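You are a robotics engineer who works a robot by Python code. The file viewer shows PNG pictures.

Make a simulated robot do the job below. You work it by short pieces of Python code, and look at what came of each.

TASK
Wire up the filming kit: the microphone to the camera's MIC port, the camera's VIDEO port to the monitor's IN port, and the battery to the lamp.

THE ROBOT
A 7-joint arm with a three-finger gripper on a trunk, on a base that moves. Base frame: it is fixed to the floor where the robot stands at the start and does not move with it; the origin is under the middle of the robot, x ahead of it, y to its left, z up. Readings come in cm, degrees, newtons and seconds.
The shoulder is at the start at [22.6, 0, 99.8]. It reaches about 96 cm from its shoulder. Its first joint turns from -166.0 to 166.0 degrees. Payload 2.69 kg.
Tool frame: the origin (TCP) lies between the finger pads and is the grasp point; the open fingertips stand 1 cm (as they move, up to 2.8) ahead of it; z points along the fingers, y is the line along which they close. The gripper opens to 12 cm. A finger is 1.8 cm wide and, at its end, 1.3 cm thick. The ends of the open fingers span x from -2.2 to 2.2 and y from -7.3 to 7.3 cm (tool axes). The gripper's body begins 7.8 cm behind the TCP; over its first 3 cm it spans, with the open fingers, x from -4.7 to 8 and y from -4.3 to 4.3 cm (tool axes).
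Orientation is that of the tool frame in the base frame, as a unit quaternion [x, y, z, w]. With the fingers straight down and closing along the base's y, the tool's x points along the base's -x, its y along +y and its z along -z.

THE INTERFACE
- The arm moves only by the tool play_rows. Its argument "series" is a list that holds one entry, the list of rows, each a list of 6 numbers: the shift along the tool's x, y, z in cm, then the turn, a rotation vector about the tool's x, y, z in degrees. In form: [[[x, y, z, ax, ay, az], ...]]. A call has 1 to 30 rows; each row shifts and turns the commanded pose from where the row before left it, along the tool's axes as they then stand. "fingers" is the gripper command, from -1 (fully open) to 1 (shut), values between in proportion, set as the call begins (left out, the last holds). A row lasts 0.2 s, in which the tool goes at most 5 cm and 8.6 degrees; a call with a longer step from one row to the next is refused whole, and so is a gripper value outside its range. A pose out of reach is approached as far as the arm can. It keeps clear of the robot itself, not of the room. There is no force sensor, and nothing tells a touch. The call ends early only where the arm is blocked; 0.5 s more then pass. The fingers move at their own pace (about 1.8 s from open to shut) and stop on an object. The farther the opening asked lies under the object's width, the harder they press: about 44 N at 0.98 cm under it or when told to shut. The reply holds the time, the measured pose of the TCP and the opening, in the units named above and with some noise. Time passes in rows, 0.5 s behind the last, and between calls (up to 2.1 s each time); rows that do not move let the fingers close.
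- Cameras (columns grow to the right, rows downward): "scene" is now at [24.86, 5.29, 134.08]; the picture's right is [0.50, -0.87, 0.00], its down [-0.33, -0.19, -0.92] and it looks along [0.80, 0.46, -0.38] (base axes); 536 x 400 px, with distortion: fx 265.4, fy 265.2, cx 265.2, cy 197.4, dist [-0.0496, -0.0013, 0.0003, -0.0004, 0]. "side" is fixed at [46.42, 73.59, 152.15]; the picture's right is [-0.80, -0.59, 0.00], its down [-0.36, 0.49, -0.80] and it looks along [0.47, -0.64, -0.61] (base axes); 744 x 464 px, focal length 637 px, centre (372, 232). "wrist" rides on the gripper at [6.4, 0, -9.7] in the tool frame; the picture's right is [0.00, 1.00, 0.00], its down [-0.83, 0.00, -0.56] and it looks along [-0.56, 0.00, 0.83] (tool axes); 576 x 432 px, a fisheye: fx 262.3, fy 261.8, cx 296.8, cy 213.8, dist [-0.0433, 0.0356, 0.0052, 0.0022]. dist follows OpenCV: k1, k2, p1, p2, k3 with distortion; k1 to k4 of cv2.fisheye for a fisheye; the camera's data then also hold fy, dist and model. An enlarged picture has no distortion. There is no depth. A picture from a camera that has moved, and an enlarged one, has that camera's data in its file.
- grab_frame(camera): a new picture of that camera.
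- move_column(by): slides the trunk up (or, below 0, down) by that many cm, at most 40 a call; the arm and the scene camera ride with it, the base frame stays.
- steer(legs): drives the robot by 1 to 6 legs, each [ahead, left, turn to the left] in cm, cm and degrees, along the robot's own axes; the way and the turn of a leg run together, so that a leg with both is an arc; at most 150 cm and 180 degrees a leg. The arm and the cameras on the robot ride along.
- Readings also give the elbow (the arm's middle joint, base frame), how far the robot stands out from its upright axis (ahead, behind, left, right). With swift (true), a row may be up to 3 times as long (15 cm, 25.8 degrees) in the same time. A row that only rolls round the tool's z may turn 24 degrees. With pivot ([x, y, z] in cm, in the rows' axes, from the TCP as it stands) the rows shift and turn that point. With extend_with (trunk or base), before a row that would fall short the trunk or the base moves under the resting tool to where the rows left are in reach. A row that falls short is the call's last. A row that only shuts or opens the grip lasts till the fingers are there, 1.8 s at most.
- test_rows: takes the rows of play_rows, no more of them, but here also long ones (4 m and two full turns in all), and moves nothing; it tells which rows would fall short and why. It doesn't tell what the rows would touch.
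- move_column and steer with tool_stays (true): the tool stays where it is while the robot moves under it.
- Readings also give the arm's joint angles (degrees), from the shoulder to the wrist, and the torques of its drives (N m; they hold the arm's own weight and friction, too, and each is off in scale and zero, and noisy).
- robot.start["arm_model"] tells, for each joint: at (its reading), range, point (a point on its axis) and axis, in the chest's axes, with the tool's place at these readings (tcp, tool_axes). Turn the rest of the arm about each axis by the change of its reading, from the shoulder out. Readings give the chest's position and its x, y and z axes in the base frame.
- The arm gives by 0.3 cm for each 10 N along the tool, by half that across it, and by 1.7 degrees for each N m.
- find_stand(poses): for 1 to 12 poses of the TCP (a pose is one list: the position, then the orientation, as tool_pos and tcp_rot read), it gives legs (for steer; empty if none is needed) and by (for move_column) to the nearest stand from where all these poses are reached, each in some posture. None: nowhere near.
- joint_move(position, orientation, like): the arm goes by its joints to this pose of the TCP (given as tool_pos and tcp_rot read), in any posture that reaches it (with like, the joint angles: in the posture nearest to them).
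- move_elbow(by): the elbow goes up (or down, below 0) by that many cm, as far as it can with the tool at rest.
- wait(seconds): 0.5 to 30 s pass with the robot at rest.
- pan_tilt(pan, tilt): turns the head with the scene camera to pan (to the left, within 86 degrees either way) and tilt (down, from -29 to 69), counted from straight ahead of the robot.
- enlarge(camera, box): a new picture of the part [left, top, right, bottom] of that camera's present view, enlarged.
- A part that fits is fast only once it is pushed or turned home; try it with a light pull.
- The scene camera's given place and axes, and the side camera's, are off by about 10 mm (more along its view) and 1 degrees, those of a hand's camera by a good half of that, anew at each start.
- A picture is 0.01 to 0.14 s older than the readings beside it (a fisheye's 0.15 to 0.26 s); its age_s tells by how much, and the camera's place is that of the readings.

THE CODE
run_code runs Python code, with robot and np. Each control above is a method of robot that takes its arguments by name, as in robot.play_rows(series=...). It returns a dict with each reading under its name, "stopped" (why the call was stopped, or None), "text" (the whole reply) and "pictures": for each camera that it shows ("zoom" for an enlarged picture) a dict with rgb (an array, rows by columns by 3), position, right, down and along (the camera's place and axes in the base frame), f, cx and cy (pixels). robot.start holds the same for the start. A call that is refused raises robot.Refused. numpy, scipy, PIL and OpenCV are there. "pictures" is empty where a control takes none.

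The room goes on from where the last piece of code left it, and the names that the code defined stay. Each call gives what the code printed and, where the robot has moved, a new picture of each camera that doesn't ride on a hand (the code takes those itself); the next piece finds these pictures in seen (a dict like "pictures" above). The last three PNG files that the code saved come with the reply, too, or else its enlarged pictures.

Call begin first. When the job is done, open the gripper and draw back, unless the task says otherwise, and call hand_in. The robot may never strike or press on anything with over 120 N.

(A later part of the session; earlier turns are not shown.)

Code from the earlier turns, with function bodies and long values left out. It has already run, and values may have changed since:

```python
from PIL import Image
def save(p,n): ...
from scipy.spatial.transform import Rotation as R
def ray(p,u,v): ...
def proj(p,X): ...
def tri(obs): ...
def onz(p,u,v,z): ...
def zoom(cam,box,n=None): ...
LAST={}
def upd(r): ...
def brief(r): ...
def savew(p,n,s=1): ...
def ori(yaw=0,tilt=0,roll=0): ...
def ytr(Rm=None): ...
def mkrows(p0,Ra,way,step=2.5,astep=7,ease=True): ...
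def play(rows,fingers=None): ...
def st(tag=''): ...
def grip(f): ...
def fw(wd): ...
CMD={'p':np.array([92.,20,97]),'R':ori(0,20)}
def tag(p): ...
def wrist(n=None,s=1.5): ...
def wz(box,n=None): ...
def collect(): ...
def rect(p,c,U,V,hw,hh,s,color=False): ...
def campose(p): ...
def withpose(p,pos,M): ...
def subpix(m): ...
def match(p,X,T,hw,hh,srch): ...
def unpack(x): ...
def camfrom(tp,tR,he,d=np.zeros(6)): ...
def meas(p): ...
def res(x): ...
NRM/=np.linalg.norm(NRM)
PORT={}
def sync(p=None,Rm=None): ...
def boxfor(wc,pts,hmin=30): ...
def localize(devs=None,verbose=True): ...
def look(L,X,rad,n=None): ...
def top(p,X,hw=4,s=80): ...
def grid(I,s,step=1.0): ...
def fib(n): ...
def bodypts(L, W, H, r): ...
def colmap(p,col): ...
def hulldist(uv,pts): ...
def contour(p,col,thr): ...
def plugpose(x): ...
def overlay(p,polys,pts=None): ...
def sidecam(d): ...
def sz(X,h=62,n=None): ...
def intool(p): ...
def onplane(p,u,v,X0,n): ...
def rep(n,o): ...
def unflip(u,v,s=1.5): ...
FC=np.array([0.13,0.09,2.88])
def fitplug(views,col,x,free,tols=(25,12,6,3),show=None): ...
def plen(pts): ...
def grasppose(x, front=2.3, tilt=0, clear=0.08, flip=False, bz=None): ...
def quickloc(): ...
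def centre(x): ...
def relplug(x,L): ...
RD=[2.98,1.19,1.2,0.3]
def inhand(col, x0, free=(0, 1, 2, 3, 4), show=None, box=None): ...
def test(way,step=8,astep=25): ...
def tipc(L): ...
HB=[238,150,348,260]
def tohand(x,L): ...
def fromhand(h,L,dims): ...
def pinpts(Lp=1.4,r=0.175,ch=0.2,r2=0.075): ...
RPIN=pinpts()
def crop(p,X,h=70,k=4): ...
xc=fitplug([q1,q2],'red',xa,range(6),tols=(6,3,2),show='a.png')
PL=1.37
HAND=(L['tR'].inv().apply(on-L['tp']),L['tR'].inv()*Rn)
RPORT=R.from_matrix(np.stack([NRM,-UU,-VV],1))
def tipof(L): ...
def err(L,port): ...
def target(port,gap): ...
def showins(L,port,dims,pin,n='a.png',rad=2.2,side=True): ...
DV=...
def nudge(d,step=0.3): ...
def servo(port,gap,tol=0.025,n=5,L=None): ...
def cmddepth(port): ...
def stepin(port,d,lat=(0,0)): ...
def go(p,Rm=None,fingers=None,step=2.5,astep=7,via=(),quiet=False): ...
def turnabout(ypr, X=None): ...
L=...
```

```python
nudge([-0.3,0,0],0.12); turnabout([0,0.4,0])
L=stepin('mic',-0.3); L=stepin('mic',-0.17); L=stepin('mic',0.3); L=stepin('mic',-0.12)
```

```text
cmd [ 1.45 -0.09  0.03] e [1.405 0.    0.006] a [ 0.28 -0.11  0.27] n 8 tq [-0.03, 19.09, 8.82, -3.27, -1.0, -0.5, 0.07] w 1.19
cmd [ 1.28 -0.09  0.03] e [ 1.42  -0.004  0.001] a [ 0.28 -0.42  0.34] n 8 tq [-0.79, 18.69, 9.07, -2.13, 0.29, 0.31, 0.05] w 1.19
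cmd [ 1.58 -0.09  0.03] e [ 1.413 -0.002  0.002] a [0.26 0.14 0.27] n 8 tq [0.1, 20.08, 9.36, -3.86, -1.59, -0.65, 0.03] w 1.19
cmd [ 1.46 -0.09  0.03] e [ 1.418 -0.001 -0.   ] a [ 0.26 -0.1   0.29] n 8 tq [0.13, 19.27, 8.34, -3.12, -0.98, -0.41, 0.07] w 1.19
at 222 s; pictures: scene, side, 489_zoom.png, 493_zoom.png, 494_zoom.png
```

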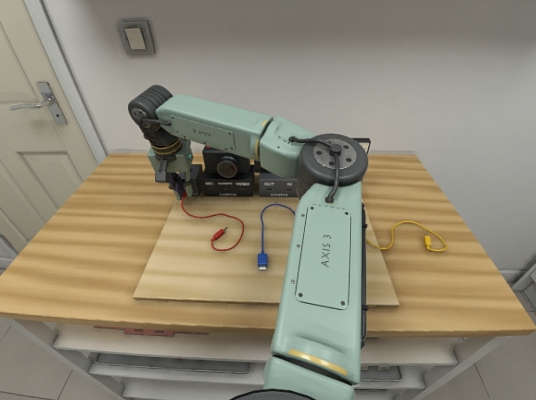

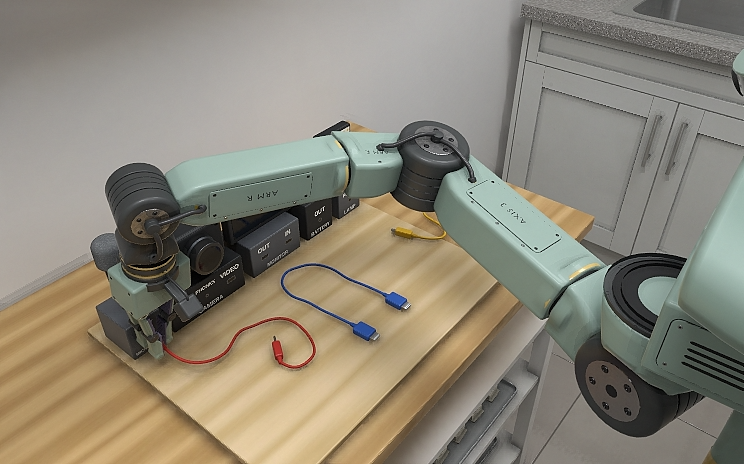

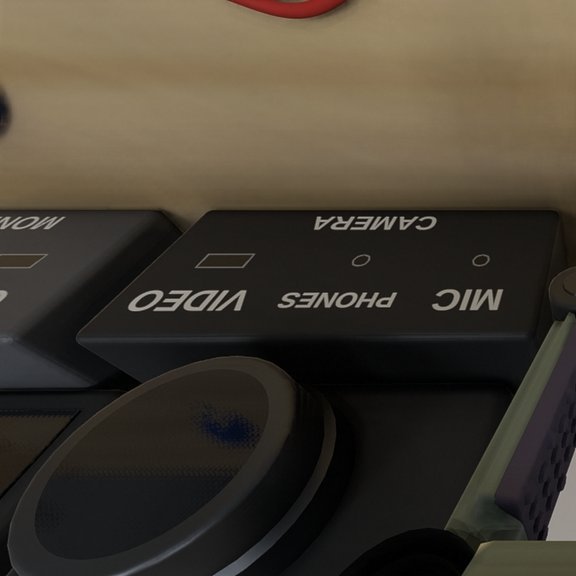

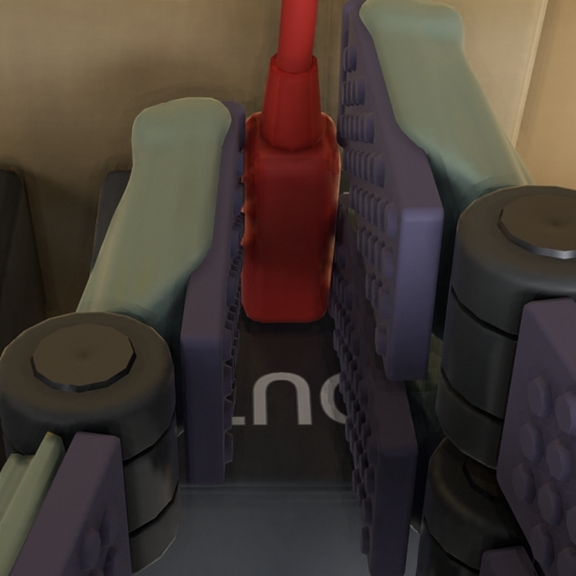

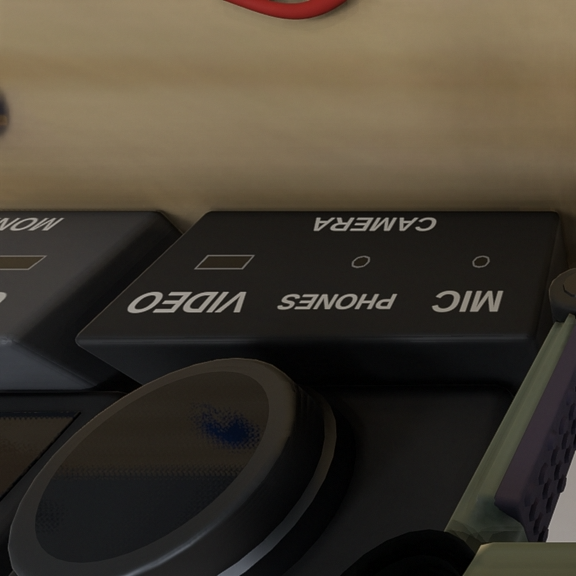

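```python
grip(fw(2.6))
go(CMD['p']+[-1.2,0,3],step=0.6); go([99,38,94],ori(-10,12),step=1,fingers=fw(6))
L=localize(['mic','cam']); wrist('a.png')
p=look(L,PORT['mic']-NRM*1.5,3)
x=fitplug([p],'red',np.r_[PORT['mic'],-2.3,0,0,RD],[0,1,2,3],tols=(12,6,3)); print(RPORT.inv().apply(x[:3]-PORT['mic']))
s=sz(PORT['mic']-NRM*1.5,62,'b.png')
```

```text
grip pos [105.86  42.06  88.78] ytr [-1.8  11.12  0.75] w 2.62 J [20.6, 102.9, -85.8, 85.3, -87.4, 90.1, -112.7] elbz 107.84
err [ 0.06 -0.    0.11] 0.30 pos [104.77  41.95  91.98] ytr [-1.8  11.12  0.75] w 2.62 J [21.2, 105.3, -83.5, 86.4, -85.2, 92.3, -111.9] elbz 109.57
err [-0.01  0.01 -0.09] 0.54 pos [98.99 38.01 93.91] ytr [-9.84 11.61  0.31] w 5.99 J [29.8, 107.7, -79.0, 99.9, -82.1, 95.5, -98.2] elbz 111.19
loc n 5 rms 0.02 d [ 0.04 -0.06  0.06 -0.08 -0.02 -0.01] tp [99.049 37.997 93.926] ytr [-9.64 11.65  0.17] tp-cmd [ 0.05 -0.   -0.07]
fit [108.834  42.025  85.989  -2.382   0.      0.      2.98    1.19    1.2     0.3  ] rms 0.84 [191]
[ 0.233  0.03  -0.176]
at 226 s; pictures: scene, side, a.png, b.png
```

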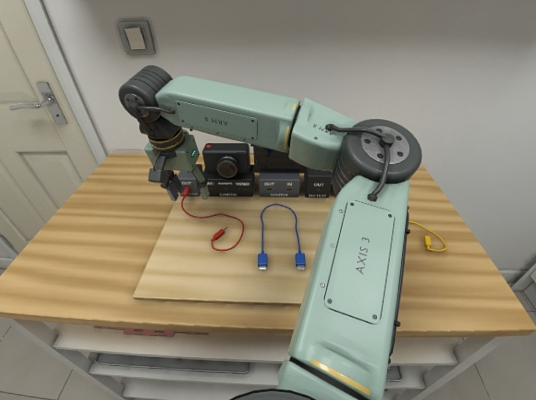

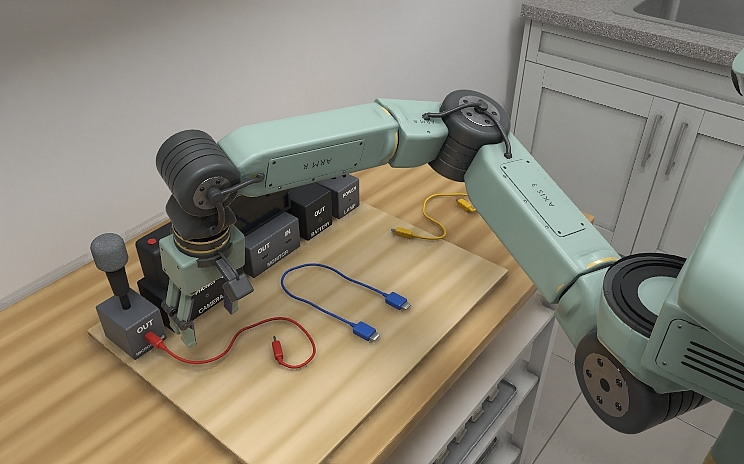

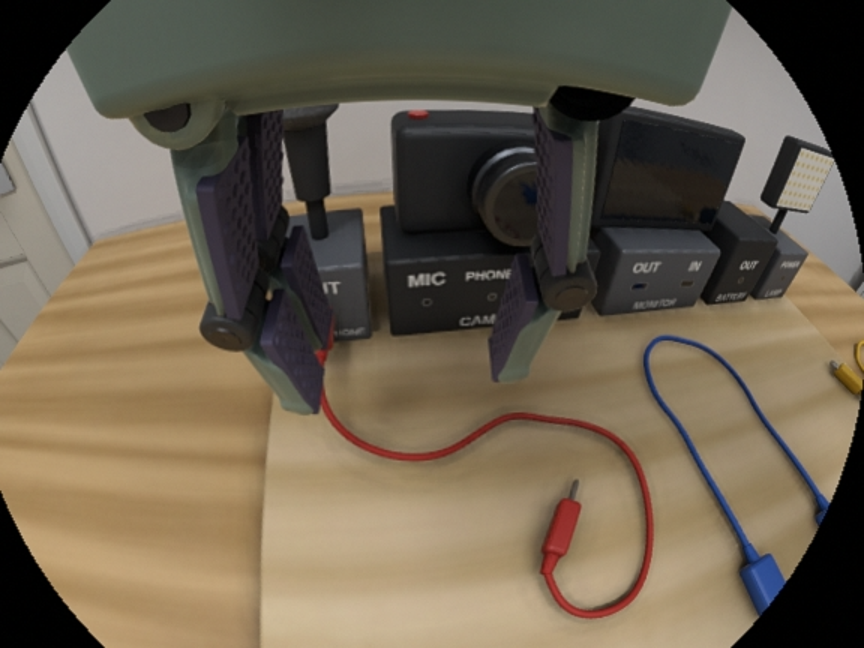

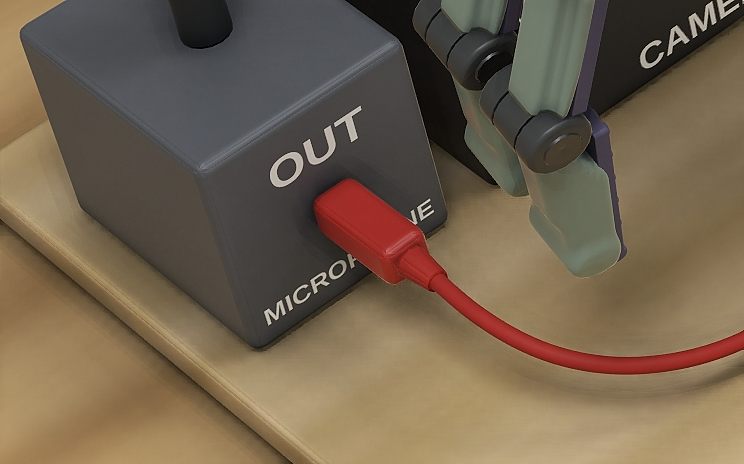

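```python
x=fitplug([s],'red',np.r_[PORT['mic'],-2.3,0,0,RD],[0,1,3,4],tols=(6,3,2)); print('seated offset',RPORT.inv().apply(x[:3]-PORT['mic']))
q1=look(L,centre(xc),3.2); q2=sz(centre(xc),62)
go([94,30,90.5],ori(-30,12),step=1,fingers=fw(6)); L2=localize(['mic','cam','mon','bat']); q3=look(L2,centre(xc),3.2)
RP=fitplug([q1,q2,q3],'red',np.r_[xc[:2],83.75,xc[3],0,0,RD],range(6),tols=(25,12,6,3,2),show='a.png')
```

```text
fit [108.641  41.995  86.165  -2.313   0.7     0.      2.98    1.19    1.2     0.3  ] rms 0.30 [168]
seated offset [ 0.042 -0.007  0.   ]
err [-0.04  0.01 -0.04] 0.52 pos [93.96 30.01 90.46] ytr [-29.98  11.66   0.39] w 5.99 J [43.5, 107.1, -79.1, 115.6, -81.4, 94.5, -76.4] elbz 110.75
loc n 10 rms 0.09 d [ 0.02 -0.   -0.02  0.01 -0.03 -0.01] tp [93.954 30.023 90.313] ytr [-29.9   11.67   0.38] tp-cmd [-0.05  0.02 -0.19]
fit [ 94.957  30.754  83.752 -36.382   0.164   3.867   2.98    1.19    1.2     0.3  ] rms 0.64 [189, 128, 364]
at 230 s; pictures: scene, side, a.png
```

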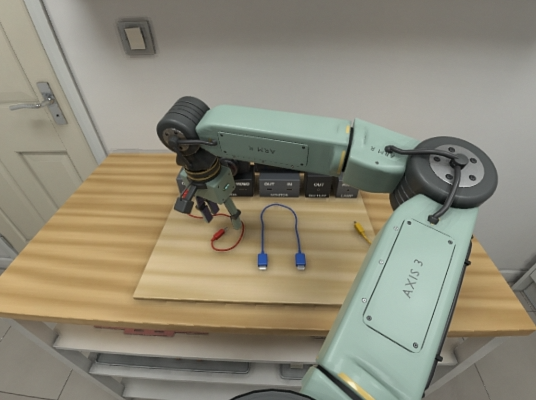

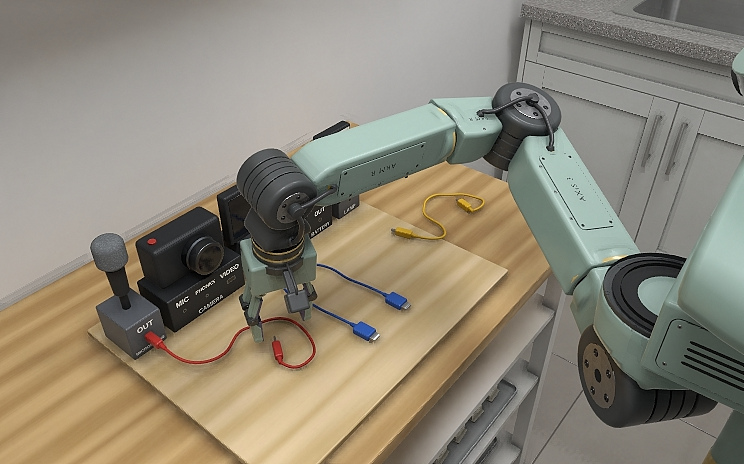

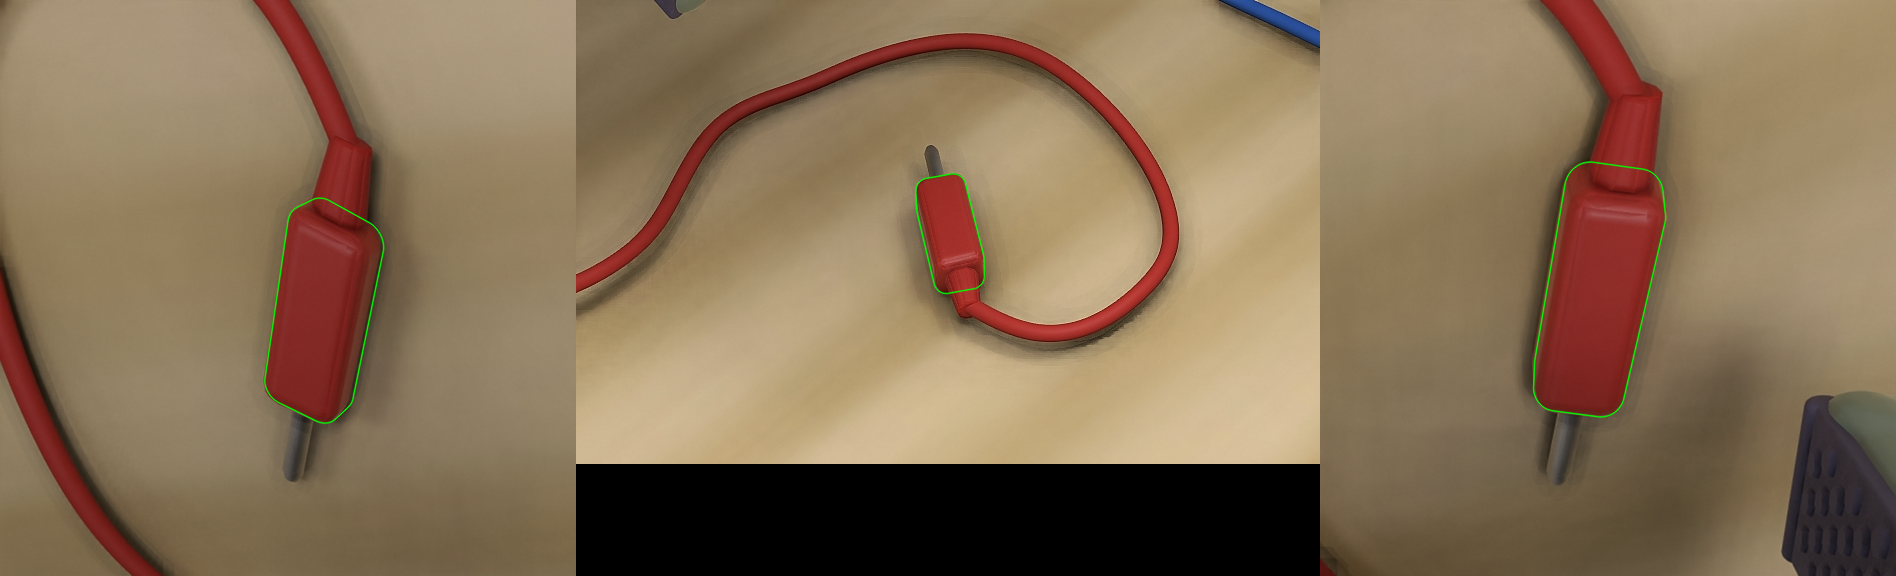

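```python
def pick(x,col,dims,devs,front=2.32,tilt=12,clear=0.08,opening=2.6,squeeze=0.95,bz=None,lift=2.6):
    global HAND
    gp,gR=grasppose(x,front=front,tilt=tilt,clear=clear,bz=bz); want=gp+gR.apply(FC)
    go(gp+[0,0,3.5],gR,step=1,fingers=fw(opening)); go(gp+[0,0,0.8],gR,step=0.6)
    L=localize(devs); go(CMD['p']+want-tipc(L)+[0,0,0.15],step=0.3,quiet=True)
    L=localize(devs); d=want-tipc(L); print(d); go(CMD['p']+d*[.8,.8,1],step=0.3,quiet=True)
    L=localize(devs); print(want-tipc(L))
    a=withpose(wz(HB),*L['cam']); x0=fitplug([a],col,x,[0,1,3],tols=(12,6,3)); print(relplug(x0,L))
    grip(fw(dims[1]+0.3)); grip(fw(dims[1]-squeeze)); grip(fw(dims[1]-squeeze))
    Lg=localize(devs); b=withpose(wz(HB),*Lg['cam'])
    x1=fitplug([b],col,np.r_[x0[:4],0,0,dims],[0,1,3],tols=(12,6,3)); print(relplug(x1,Lg))
    go(CMD['p']+[0,0,lift],step=0.5); robot.wait(seconds=.5)
    c=wz(HB); o,Rp=plugpose(x1)
    Image.fromarray(np.hstack([a['rgb'],overlay(b,[o+Rp.apply(bodypts(*dims))]),c['rgb']]).astype(np.uint8)).save('a.png')
    HAND=tohand(x1,Lg); return x1
pick(RP,'red',RD,['mic','cam','mon','bat']); wrist('b.png')
```

```text
err [-0.08  0.12 -0.1 ] 0.47 pos [92.58 32.46 89.93] ytr [-36.22  11.83   0.37] w 2.59 J [39.8, 108.3, -80.4, 116.1, -80.3, 94.7, -66.1] elbz 111.56
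err [-0.08  0.07 -0.06] 0.47 pos [92.58 32.41 87.27] ytr [-36.22  11.83   0.37] w 2.59 J [39.6, 106.6, -83.2, 117.5, -83.0, 92.8, -65.2] elbz 110.1
loc n 10 rms 0.12 d [ 0.01 -0.02 -0.01  0.02 -0.02 -0.08] tp [92.627 32.328 87.239] ytr [-36.06  11.74   0.39] tp-cmd [-0.03 -0.01 -0.09]
loc n 9 rms 0.13 d [-0.02 -0.07 -0.09  0.06  0.05 -0.06] tp [92.613 32.442 86.616] ytr [-36.08  11.73   0.38] tp-cmd [-0.07  0.12 -0.16]
[ 0.041 -0.13  -0.083]
loc n 9 rms 0.07 d [ 0.02 -0.02  0.03  0.03  0.01 -0.04] tp [92.629 32.338 86.617] ytr [-36.07  11.76   0.38] tp-cmd [-0.09  0.12 -0.08]
[ 0.024 -0.026 -0.084]
fit [ 94.969  30.776  83.752 -36.042   0.164   3.867   2.98    1.19    1.2     0.3  ] rms 1.14 [373]
(array([-2.298,  0.002,  0.498]), array([-3.473, 11.916,  0.417]))
grip pos [92.6  32.37 86.5 ] ytr [-36.73  11.73   0.39] w 1.51 J [39.5, 106.3, -84.0, 117.6, -83.6, 92.3, -64.5] elbz 110.44
grip pos [92.6  32.36 86.5 ] ytr [-36.11  11.69   0.43] w 1.19 J [39.6, 106.2, -84.0, 117.7, -83.7, 92.3, -65.0] elbz 110.29
grip pos [92.6  32.36 86.5 ] ytr [-36.11  11.69   0.43] w 1.19 J [39.6, 106.2, -84.0, 117.7, -83.7, 92.3, -65.0] elbz 110.29
loc n 6 rms 0.08 d [ 0.01 -0.02  0.03 -0.03 -0.03 -0.07] tp [92.668 32.34  86.615] ytr [-36.1   11.75   0.39] tp-cmd [-0.05  0.12 -0.08]
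fit [ 94.965  30.783  83.752 -36.151   0.      0.      2.98    1.19    1.2     0.3  ] rms 1.34 [350]
(array([-2.262, -0.017,  0.488]), array([ 0.394, 11.746,  0.088]))
err [-0.1   0.01 -0.  ] 0.47 pos [92.62 32.23 89.29] ytr [-36.22  11.83   0.37] w 1.19 J [39.9, 107.8, -81.2, 116.5, -81.1, 94.0, -66.0] elbz 111.29
at 239 s; pictures: scene, side, a.png, b.png
```

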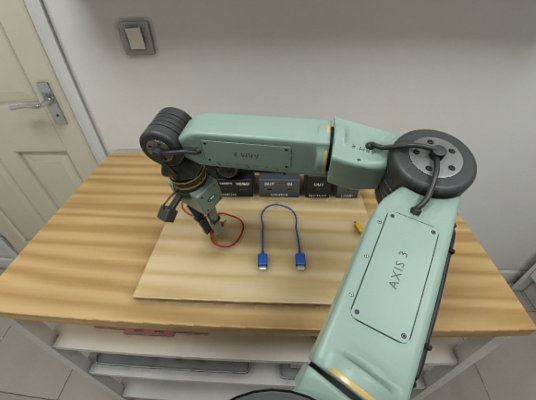

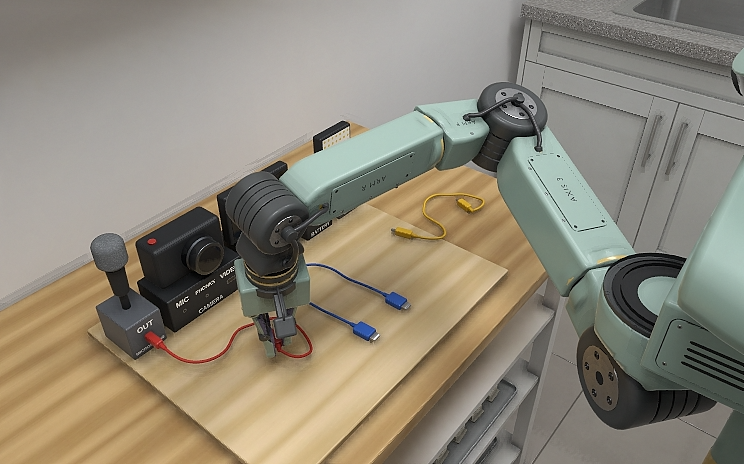

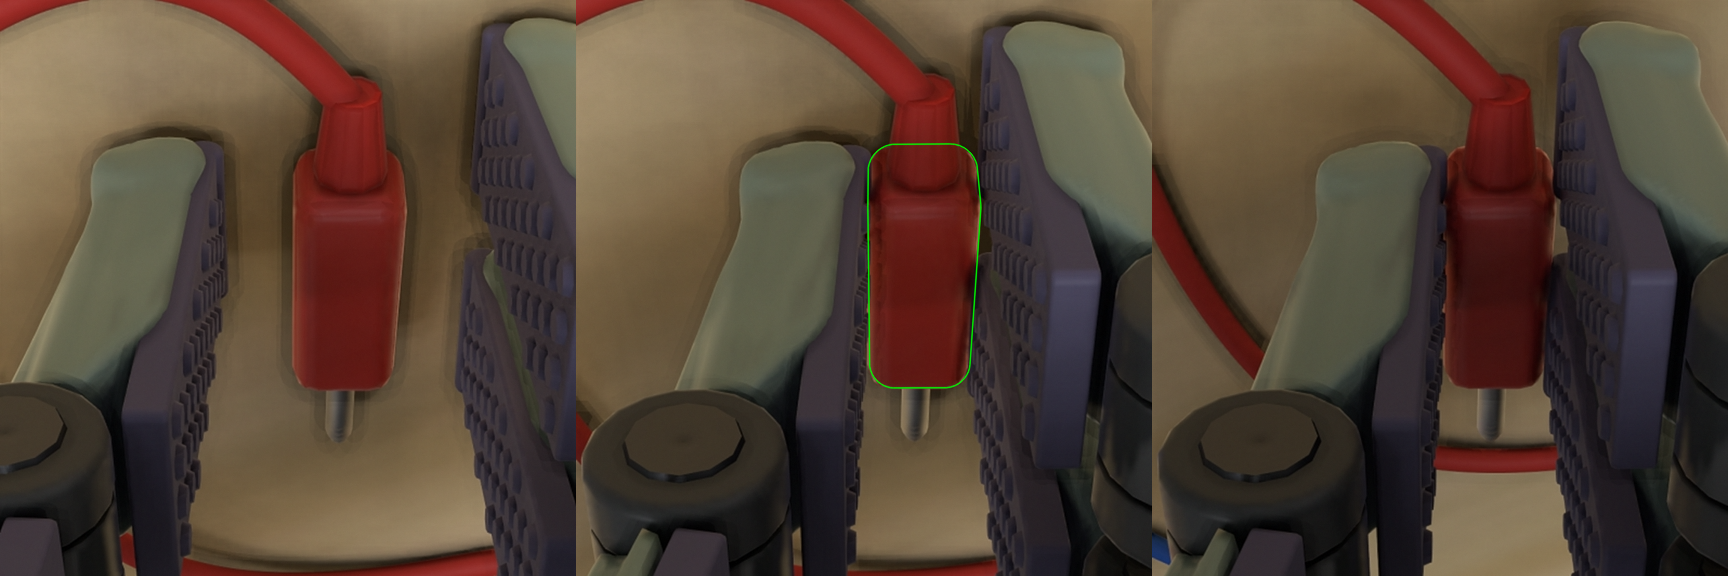

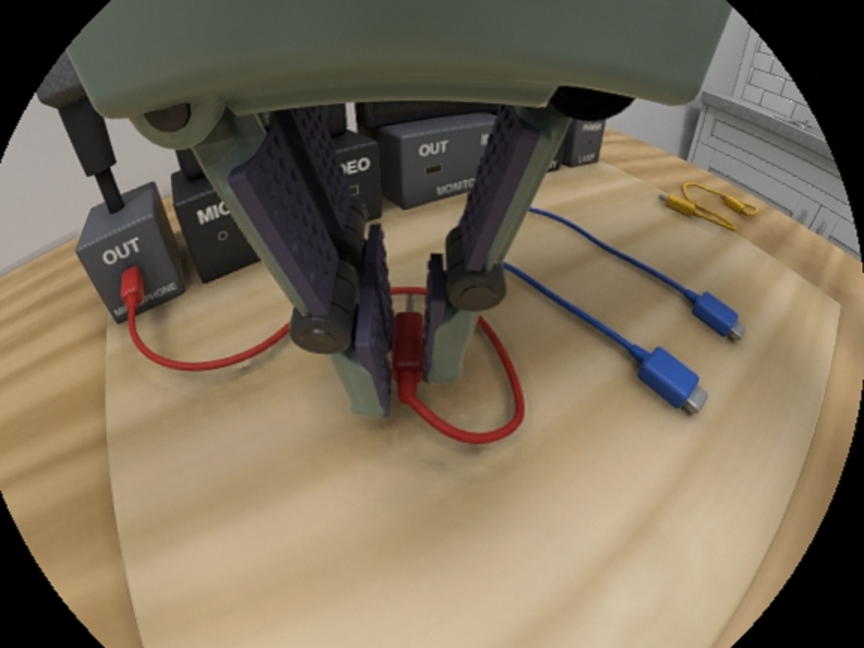

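```python
def sidecheck(dims,pin,devs,k=4,h=70):
    L=localize(devs); xp=fromhand(HAND,L,dims); o,Rp=plugpose(xp); print(xp)
    s=sz(o,62); wv=withpose(wz(HB),*L['cam'])
    polys=[o+Rp.apply(bodypts(*dims)),o+Rp.apply(pin)]
    s2=crop(s,o+Rp.apply([0.3,0,0]),h,k); w2=crop(wv,o+Rp.apply([0.7,0,0]),h,k)
    Image.fromarray(np.vstack([np.hstack([overlay(s2,polys),overlay(w2,polys)]),np.hstack([s2['rgb'],w2['rgb']])])).save('a.png')
    return L,o,Rp,s2,w2
PL=1.4; RPIN=pinpts(1.4,0.17,0.18,0.08)
go([95,35,92],ori(32,12),step=0.8,astep=5)
L,o,Rp,s2,w2=sidecheck(RD,RPIN,['mic','cam','mon']); wrist('b.png')
```

```text
err [-0.02  0.17 -0.08] 0.48 pos [94.98 35.17 91.92] ytr [31.93 12.08  0.49] w 1.23 J [40.8, 100.6, -73.8, 112.5, -81.5, 91.3, -137.9] elbz 107.51
loc n 8 rms 0.05 d [ 0.04  0.05  0.01  0.02  0.01 -0.03] tp [95.065 35.16  91.827] ytr [32.11 12.11  0.51] tp-cmd [ 0.07  0.16 -0.17]
[97.375 36.73  88.982 32.081 -0.364  0.114  2.98   1.19   1.2    0.3  ]
at 243 s; pictures: scene, side, a.png, b.png
```

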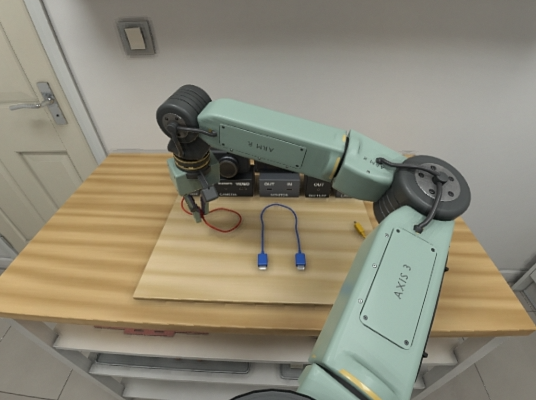

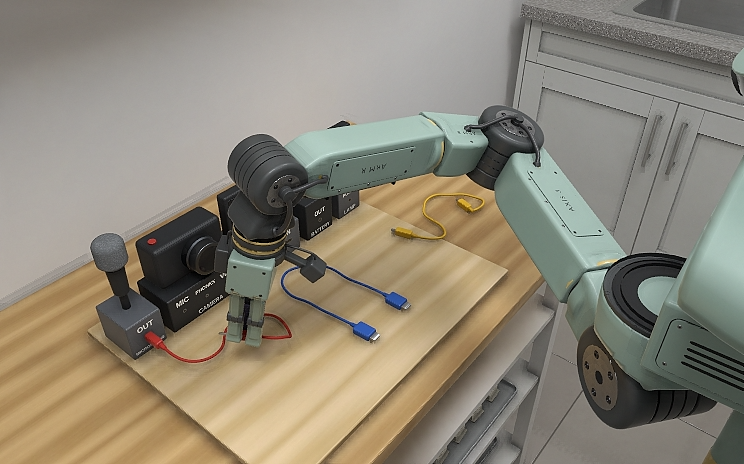

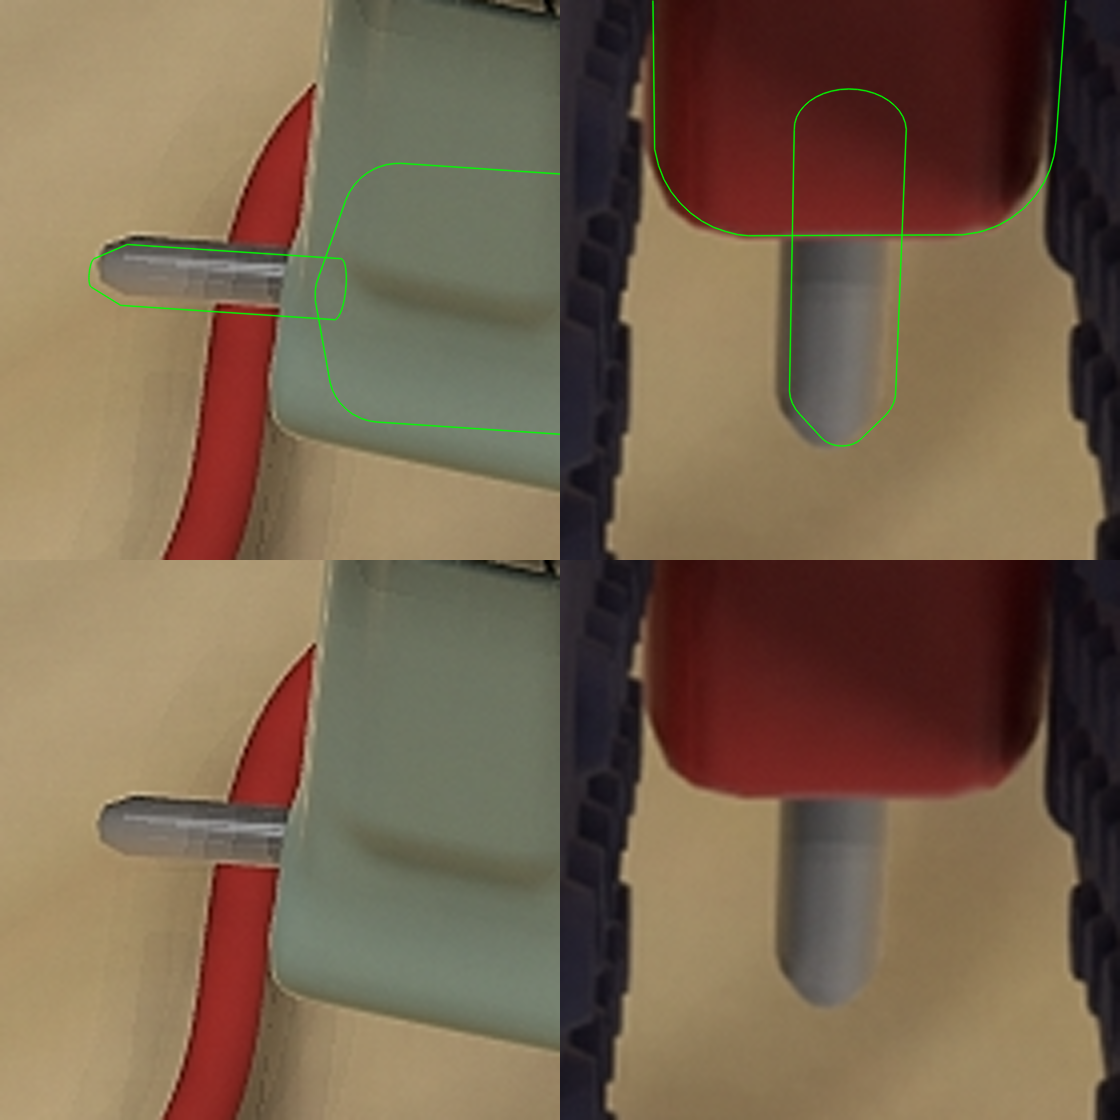

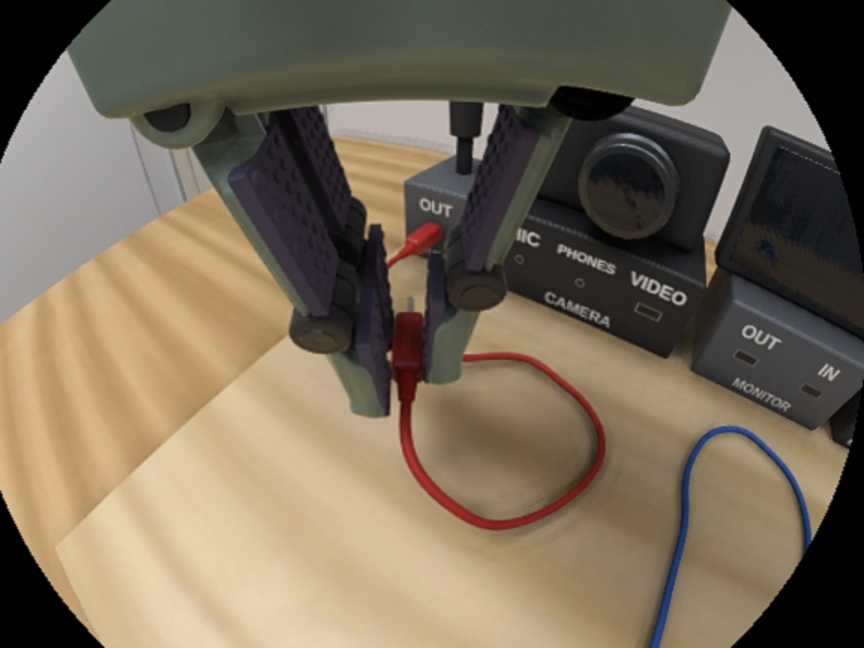

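```python
def fixhand(ds,dw,ypr=(0,0,0)):
    global HAND
    T=o+Rp.apply([PL,0,0]); a=proj(s2,T)[0]+ds; b=proj(w2,T)[0]+dw
    X,e=tri([(s2,*a),(w2,*b)]); print('shift',Rp.inv().apply(X-T),e)
    Rn=Rp*R.from_euler('ZYX',ypr,degrees=True); on=X-Rn.apply([PL,0,0])
    HAND=(L['tR'].inv().apply(on-L['tp']),L['tR'].inv()*Rn)
fixhand([9,-8],[-14,0],(-0.3,0,0))
tp,tR=target('cmic',1.5); print(tp,ytr(tR))
go(tp+[-2,0,2.5],tR,step=0.8,astep=5); go(tp,tR,step=0.5)
L=localize(DV['cmic']); print(err(L,'cmic')); showins(L,'cmic',RD,RPIN); wrist('b.png')
```

```text
shift [-0.041 -0.044  0.028] [0.005, 0.005]
[102.705  35.76   88.998] [-1.962 11.745  0.39 ]
err [ 0.03  0.04 -0.12] 0.48 pos [100.74  35.8   91.38] ytr [-1.91 11.35  0.65] w 1.19 J [33.2, 103.9, -79.9, 100.7, -85.0, 92.8, -109.1] elbz 108.98
err [ 0.09  0.19 -0.09] 0.47 pos [102.8   35.95  88.91] ytr [-2.04 11.46  0.78] w 1.19 J [31.8, 102.1, -82.6, 97.7, -87.4, 90.9, -111.2] elbz 107.86
loc n 11 rms 0.08 d [ 0.01 -0.08 -0.04 -0.07  0.06  0.05] tp [102.84   35.88   88.886] ytr [-1.75 11.42  0.65] tp-cmd [ 0.13  0.12 -0.11]
(array([-1.387,  0.157, -0.136]), array([0.269, 0.327, 0.255]))
at 247 s; pictures: scene, side, a.png, b.png
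```

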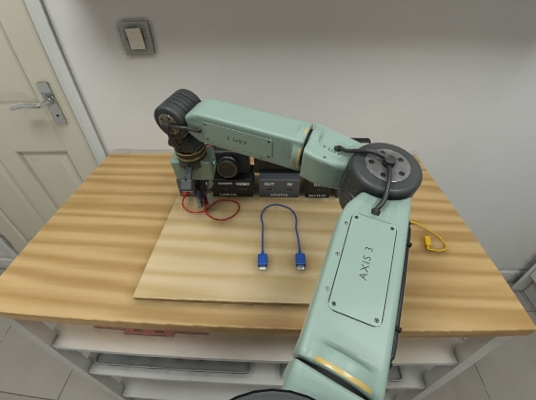

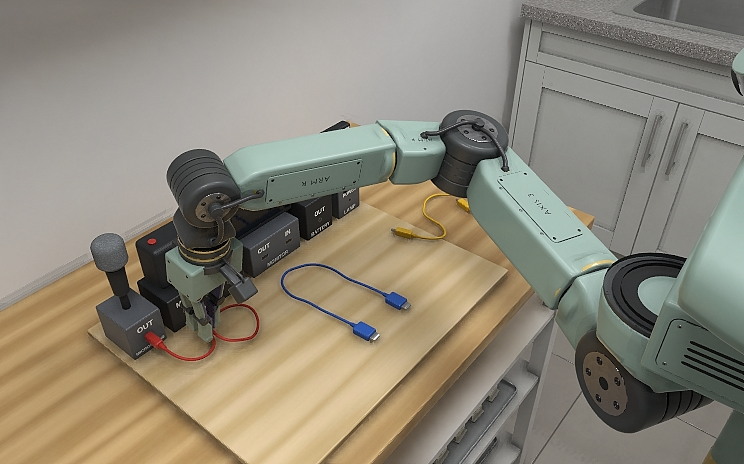

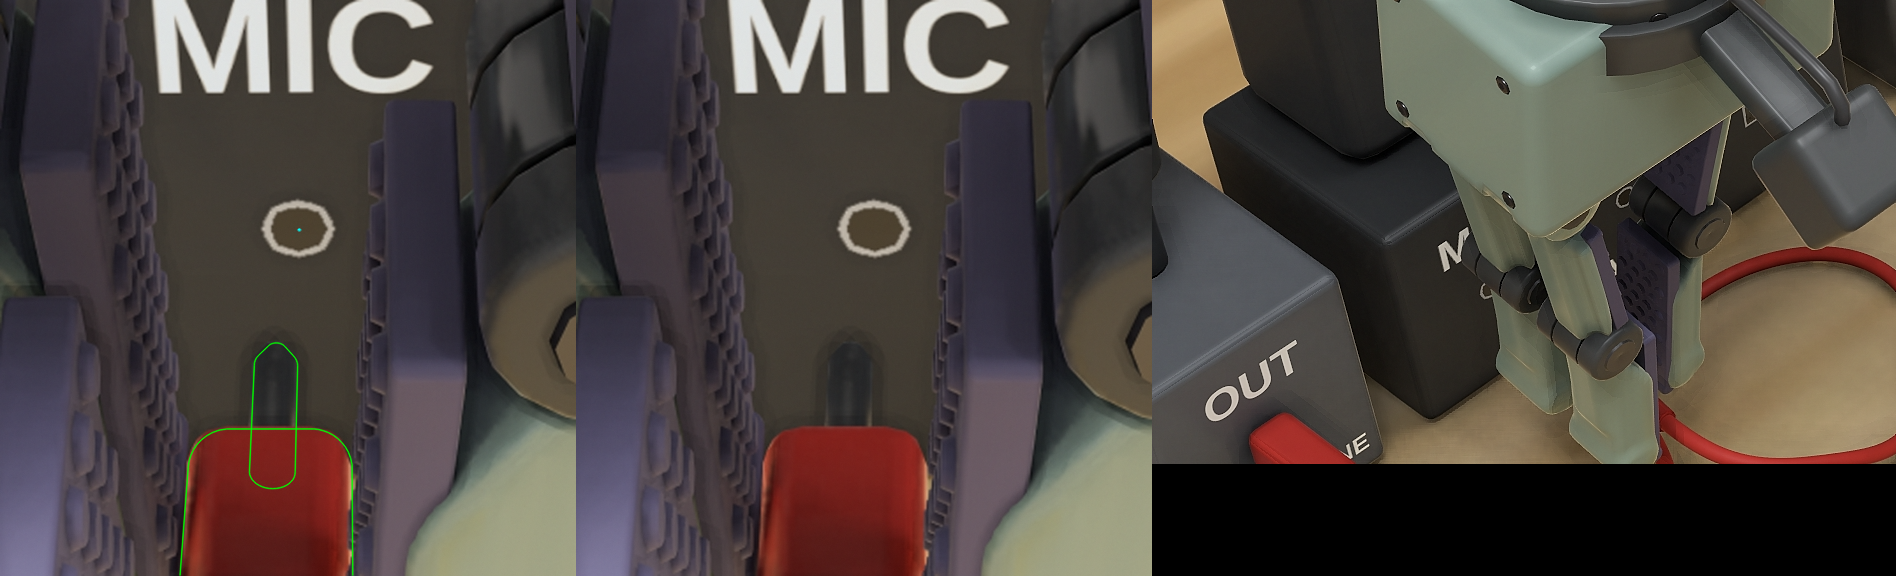

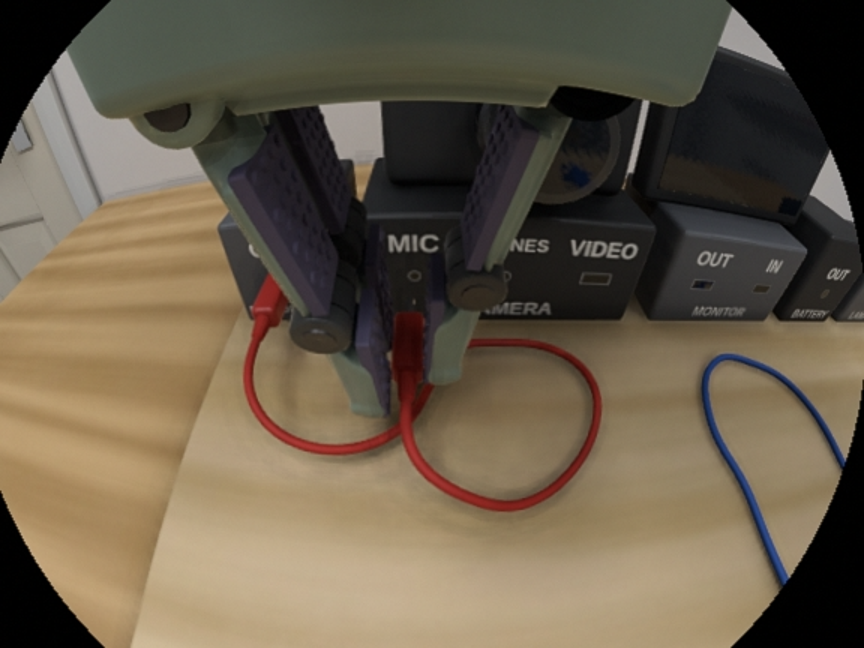

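```python
L=servo('cmic',0.25,L=L,tol=0.03); e,a=err(L,'cmic')
nudge([0.05,-e[1]-0.01,-e[2]],0.1); L=stepin('cmic',0.5); showins(L,'cmic',RD,RPIN)
```

```text
e [-0.266 -0.023 -0.035] a [0.24 0.31 0.25] n 10
  e [-0.272 -0.023 -0.039] a [0.25 0.33 0.25] n 10
  e [-0.272 -0.023 -0.038] a [0.25 0.33 0.25] n 10
  e [-0.273 -0.023 -0.039] a [0.25 0.33 0.25] n 10
  e [-0.164 -0.02   0.056] a [0.24 0.34 0.24] n 9
cmd [ 0.25 -0.07  0.2 ] e [ 0.354 -0.008  0.014] a [0.22 0.47 0.21] n 10 tq [-0.39, 18.51, 9.8, -2.87, -1.0, -0.57, 0.06] w 1.19
at 254 s; pictures: scene, side, a.png
```

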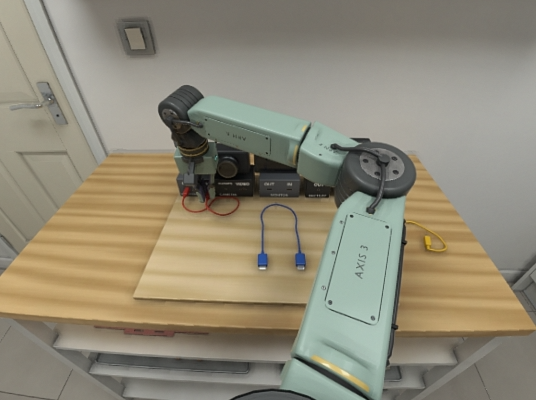

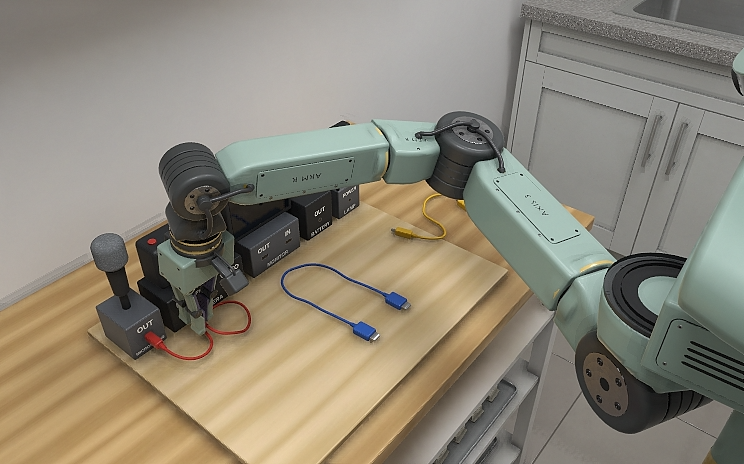

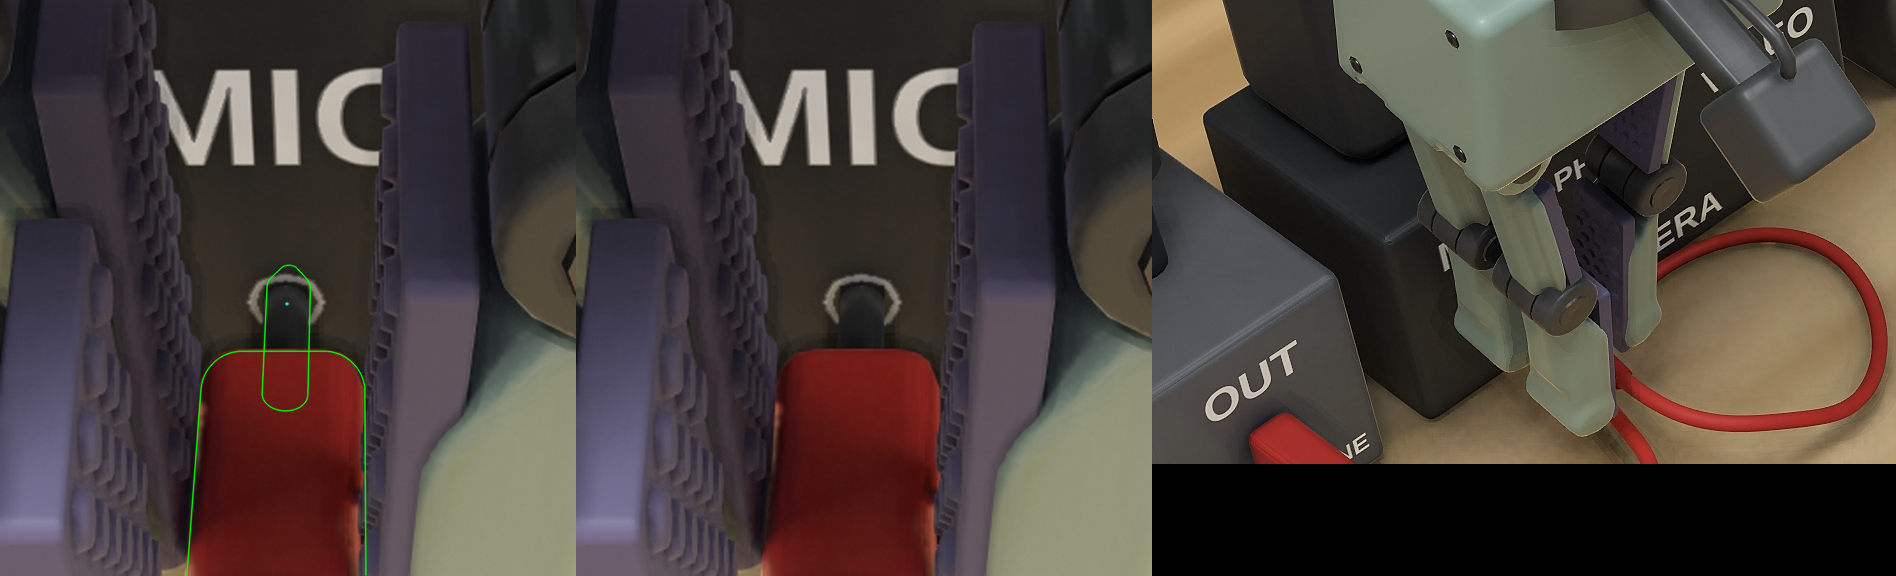

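```python
L=stepin('cmic',0.2,(0,-0.07)); turnabout([0,-0.7,0])
for d in (0.3,0.3,0.25,0.2,0.15,0.15,0.12): L=stepin('cmic',d)
showins(L,'cmic',RD,RPIN)
```

```text
cmd [ 0.45 -0.07  0.13] e [ 0.457 -0.01   0.006] a [0.21 0.44 0.2 ] n 10 tq [-0.43, 17.98, 9.19, -3.23, -1.21, -0.67, 0.05] w 1.19
cmd [ 0.75 -0.07  0.15] e [ 0.74  -0.005  0.011] a [ 0.21 -0.49  0.19] n 11 tq [-0.5, 18.23, 9.17, -3.07, -1.23, -0.62, 0.09] w 1.19
cmd [ 1.05 -0.07  0.15] e [ 0.87  -0.004  0.013] a [ 0.21 -0.26  0.1 ] n 11 tq [-0.12, 18.37, 9.29, -4.72, -2.09, -1.31, 0.02] w 1.19
cmd [ 1.3  -0.07  0.15] e [ 0.964 -0.003  0.012] a [ 0.18 -0.03  0.04] n 11 tq [-0.21, 19.0, 9.73, -4.97, -2.83, -1.85, -0.03] w 1.19
cmd [ 1.5  -0.07  0.15] e [ 1.339 -0.002  0.016] a [0.15 0.   0.06] n 11 tq [0.06, 19.83, 10.41, -4.57, -2.44, -1.6, 0.03] w 1.19
cmd [ 1.65 -0.07  0.15] e [ 1.401 -0.002  0.012] a [ 0.13 -0.07  0.05] n 11 tq [0.02, 19.0, 9.56, -5.09, -2.59, -1.68, -0.02] w 1.19
cmd [ 1.8  -0.07  0.15] e [1.403 0.002 0.013] a [ 0.1   0.12 -0.05] n 11 tq [0.49, 19.6, 10.01, -5.86, -3.47, -2.39, -0.05] w 1.19
cmd [ 1.92 -0.07  0.15] e [1.402 0.003 0.01 ] a [ 0.16  0.25 -0.06] n 11 tq [0.57, 19.8, 10.22, -6.28, -3.98, -2.69, 0.0] w 1.19
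at 264 s; pictures: scene, side, a.png
```

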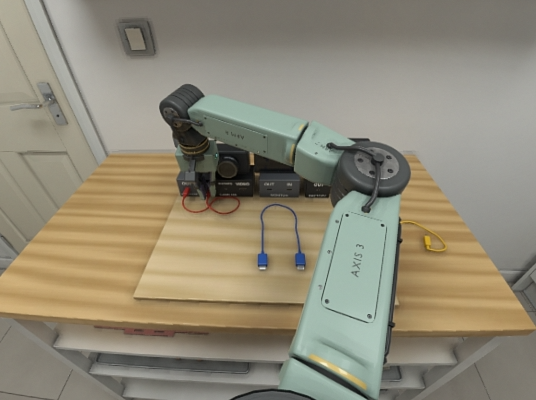

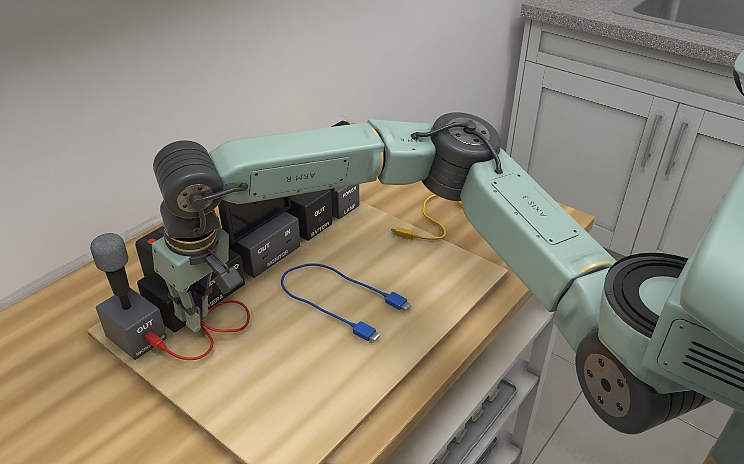

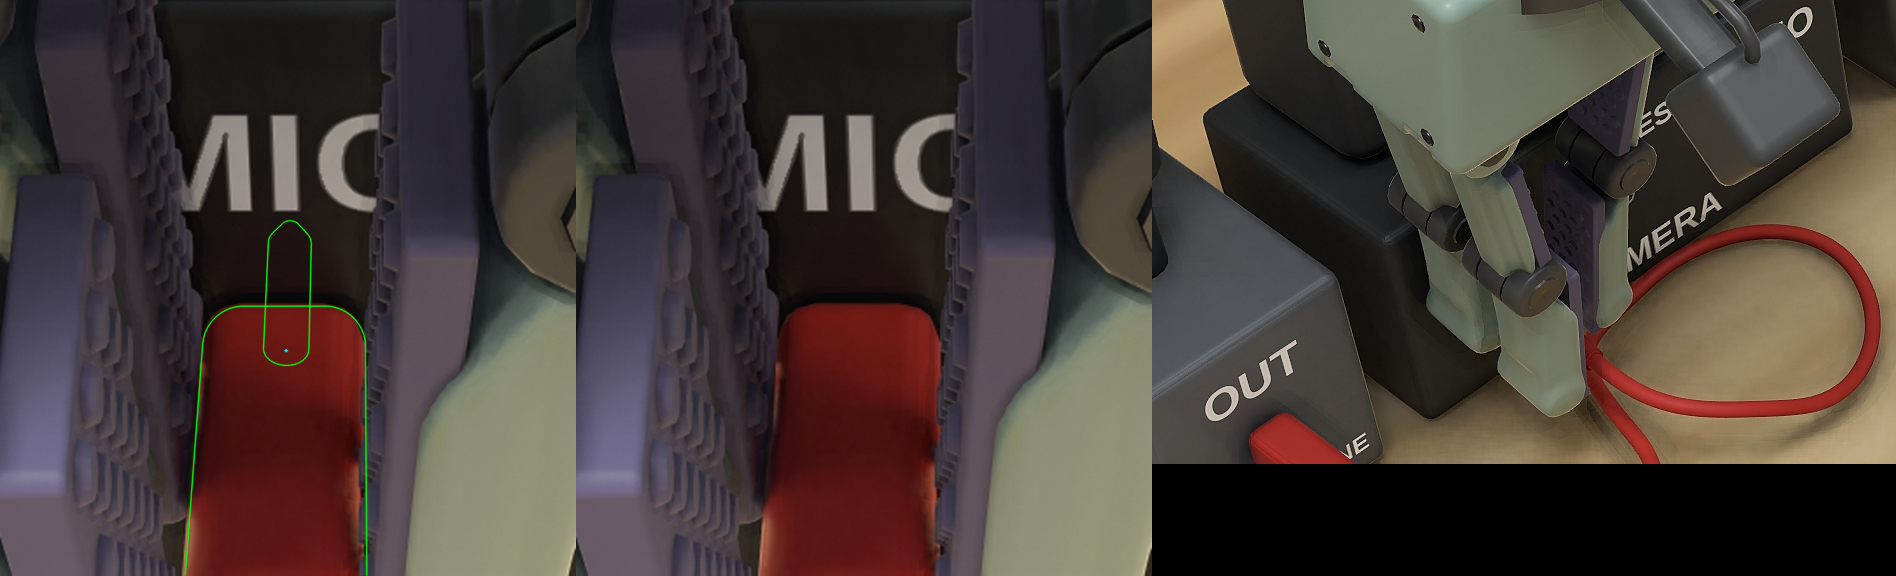

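```python
nudge([-0.3,0,0],0.12); turnabout([0,0.6,0])
L=stepin('cmic',-0.25); L=stepin('cmic',-0.2); L=stepin('cmic',0.35); L=stepin('cmic',-0.12)
grip(fw(2.6))
go(CMD['p']+[-1.2,0,3],step=0.6); go([94,22,95],ori(-2,5),step=1.2,fingers=fw(8))
for pt in ('mic','cmic'):
    s=sz(PORT[pt]-NRM*1.5,62,'b.png')
    x=fitplug([s],'red',np.r_[PORT[pt],-2.3,0,0,RD],[0,1,3,4],tols=(6,3,2)); print('seated offset',RPORT.inv().apply(x[:3]-PORT[pt]))
wrist('a.png')
```

```text
cmd [ 1.37 -0.07  0.13] e [1.403 0.001 0.01 ] a [0.02 0.01 0.43] n 11 tq [-0.81, 18.41, 9.26, -3.29, -1.11, -0.77, 0.06] w 1.19
cmd [ 1.17 -0.07  0.13] e [ 1.398 -0.001  0.014] a [ 0.03 -0.18  0.51] n 11 tq [-1.48, 18.71, 9.54, -1.9, 0.14, 0.01, 0.04] w 1.19
cmd [ 1.52 -0.07  0.13] e [1.398 0.    0.017] a [0.09 0.22 0.45] n 11 tq [-0.39, 19.3, 10.11, -3.63, -1.52, -0.91, 0.03] w 1.19
cmd [ 1.4  -0.07  0.13] e [1.4   0.001 0.015] a [0.06 0.01 0.47] n 11 tq [-0.66, 18.31, 9.63, -2.64, -0.99, -0.58, 0.03] w 1.19
grip pos [105.59  35.65  89.  ] ytr [-2.05 11.69  0.9 ] w 2.63 J [30.0, 101.9, -83.4, 91.9, -88.1, 90.3, -115.1] elbz 107.56
err [ 0.08  0.16 -0.19] 0.52 pos [104.48  35.73  91.93] ytr [-2.05 11.69  0.9 ] w 2.63 J [30.6, 104.2, -81.0, 92.7, -85.6, 92.4, -114.5] elbz 109.0
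err [ 0.1   0.1  -0.33] 0.68 pos [94.1  22.1  94.67] ytr [-1.86  5.03  0.66] w 7.98 J [55.2, 103.4, -70.6, 111.4, -74.2, 99.6, -117.9] elbz 109.21
fit [108.636  42.001  86.165  -2.336   0.311   0.      2.98    1.19    1.2     0.3  ] rms 0.32 [168]
seated offset [ 0.036 -0.002  0.   ]
fit [108.434  35.613  86.164  -1.382  -0.886   0.      2.98    1.19    1.2     0.3  ] rms 0.65 [162]
seated offset [0.098 0.008 0.   ]
at 275 s; pictures: scene, side, b.png, a.png
```

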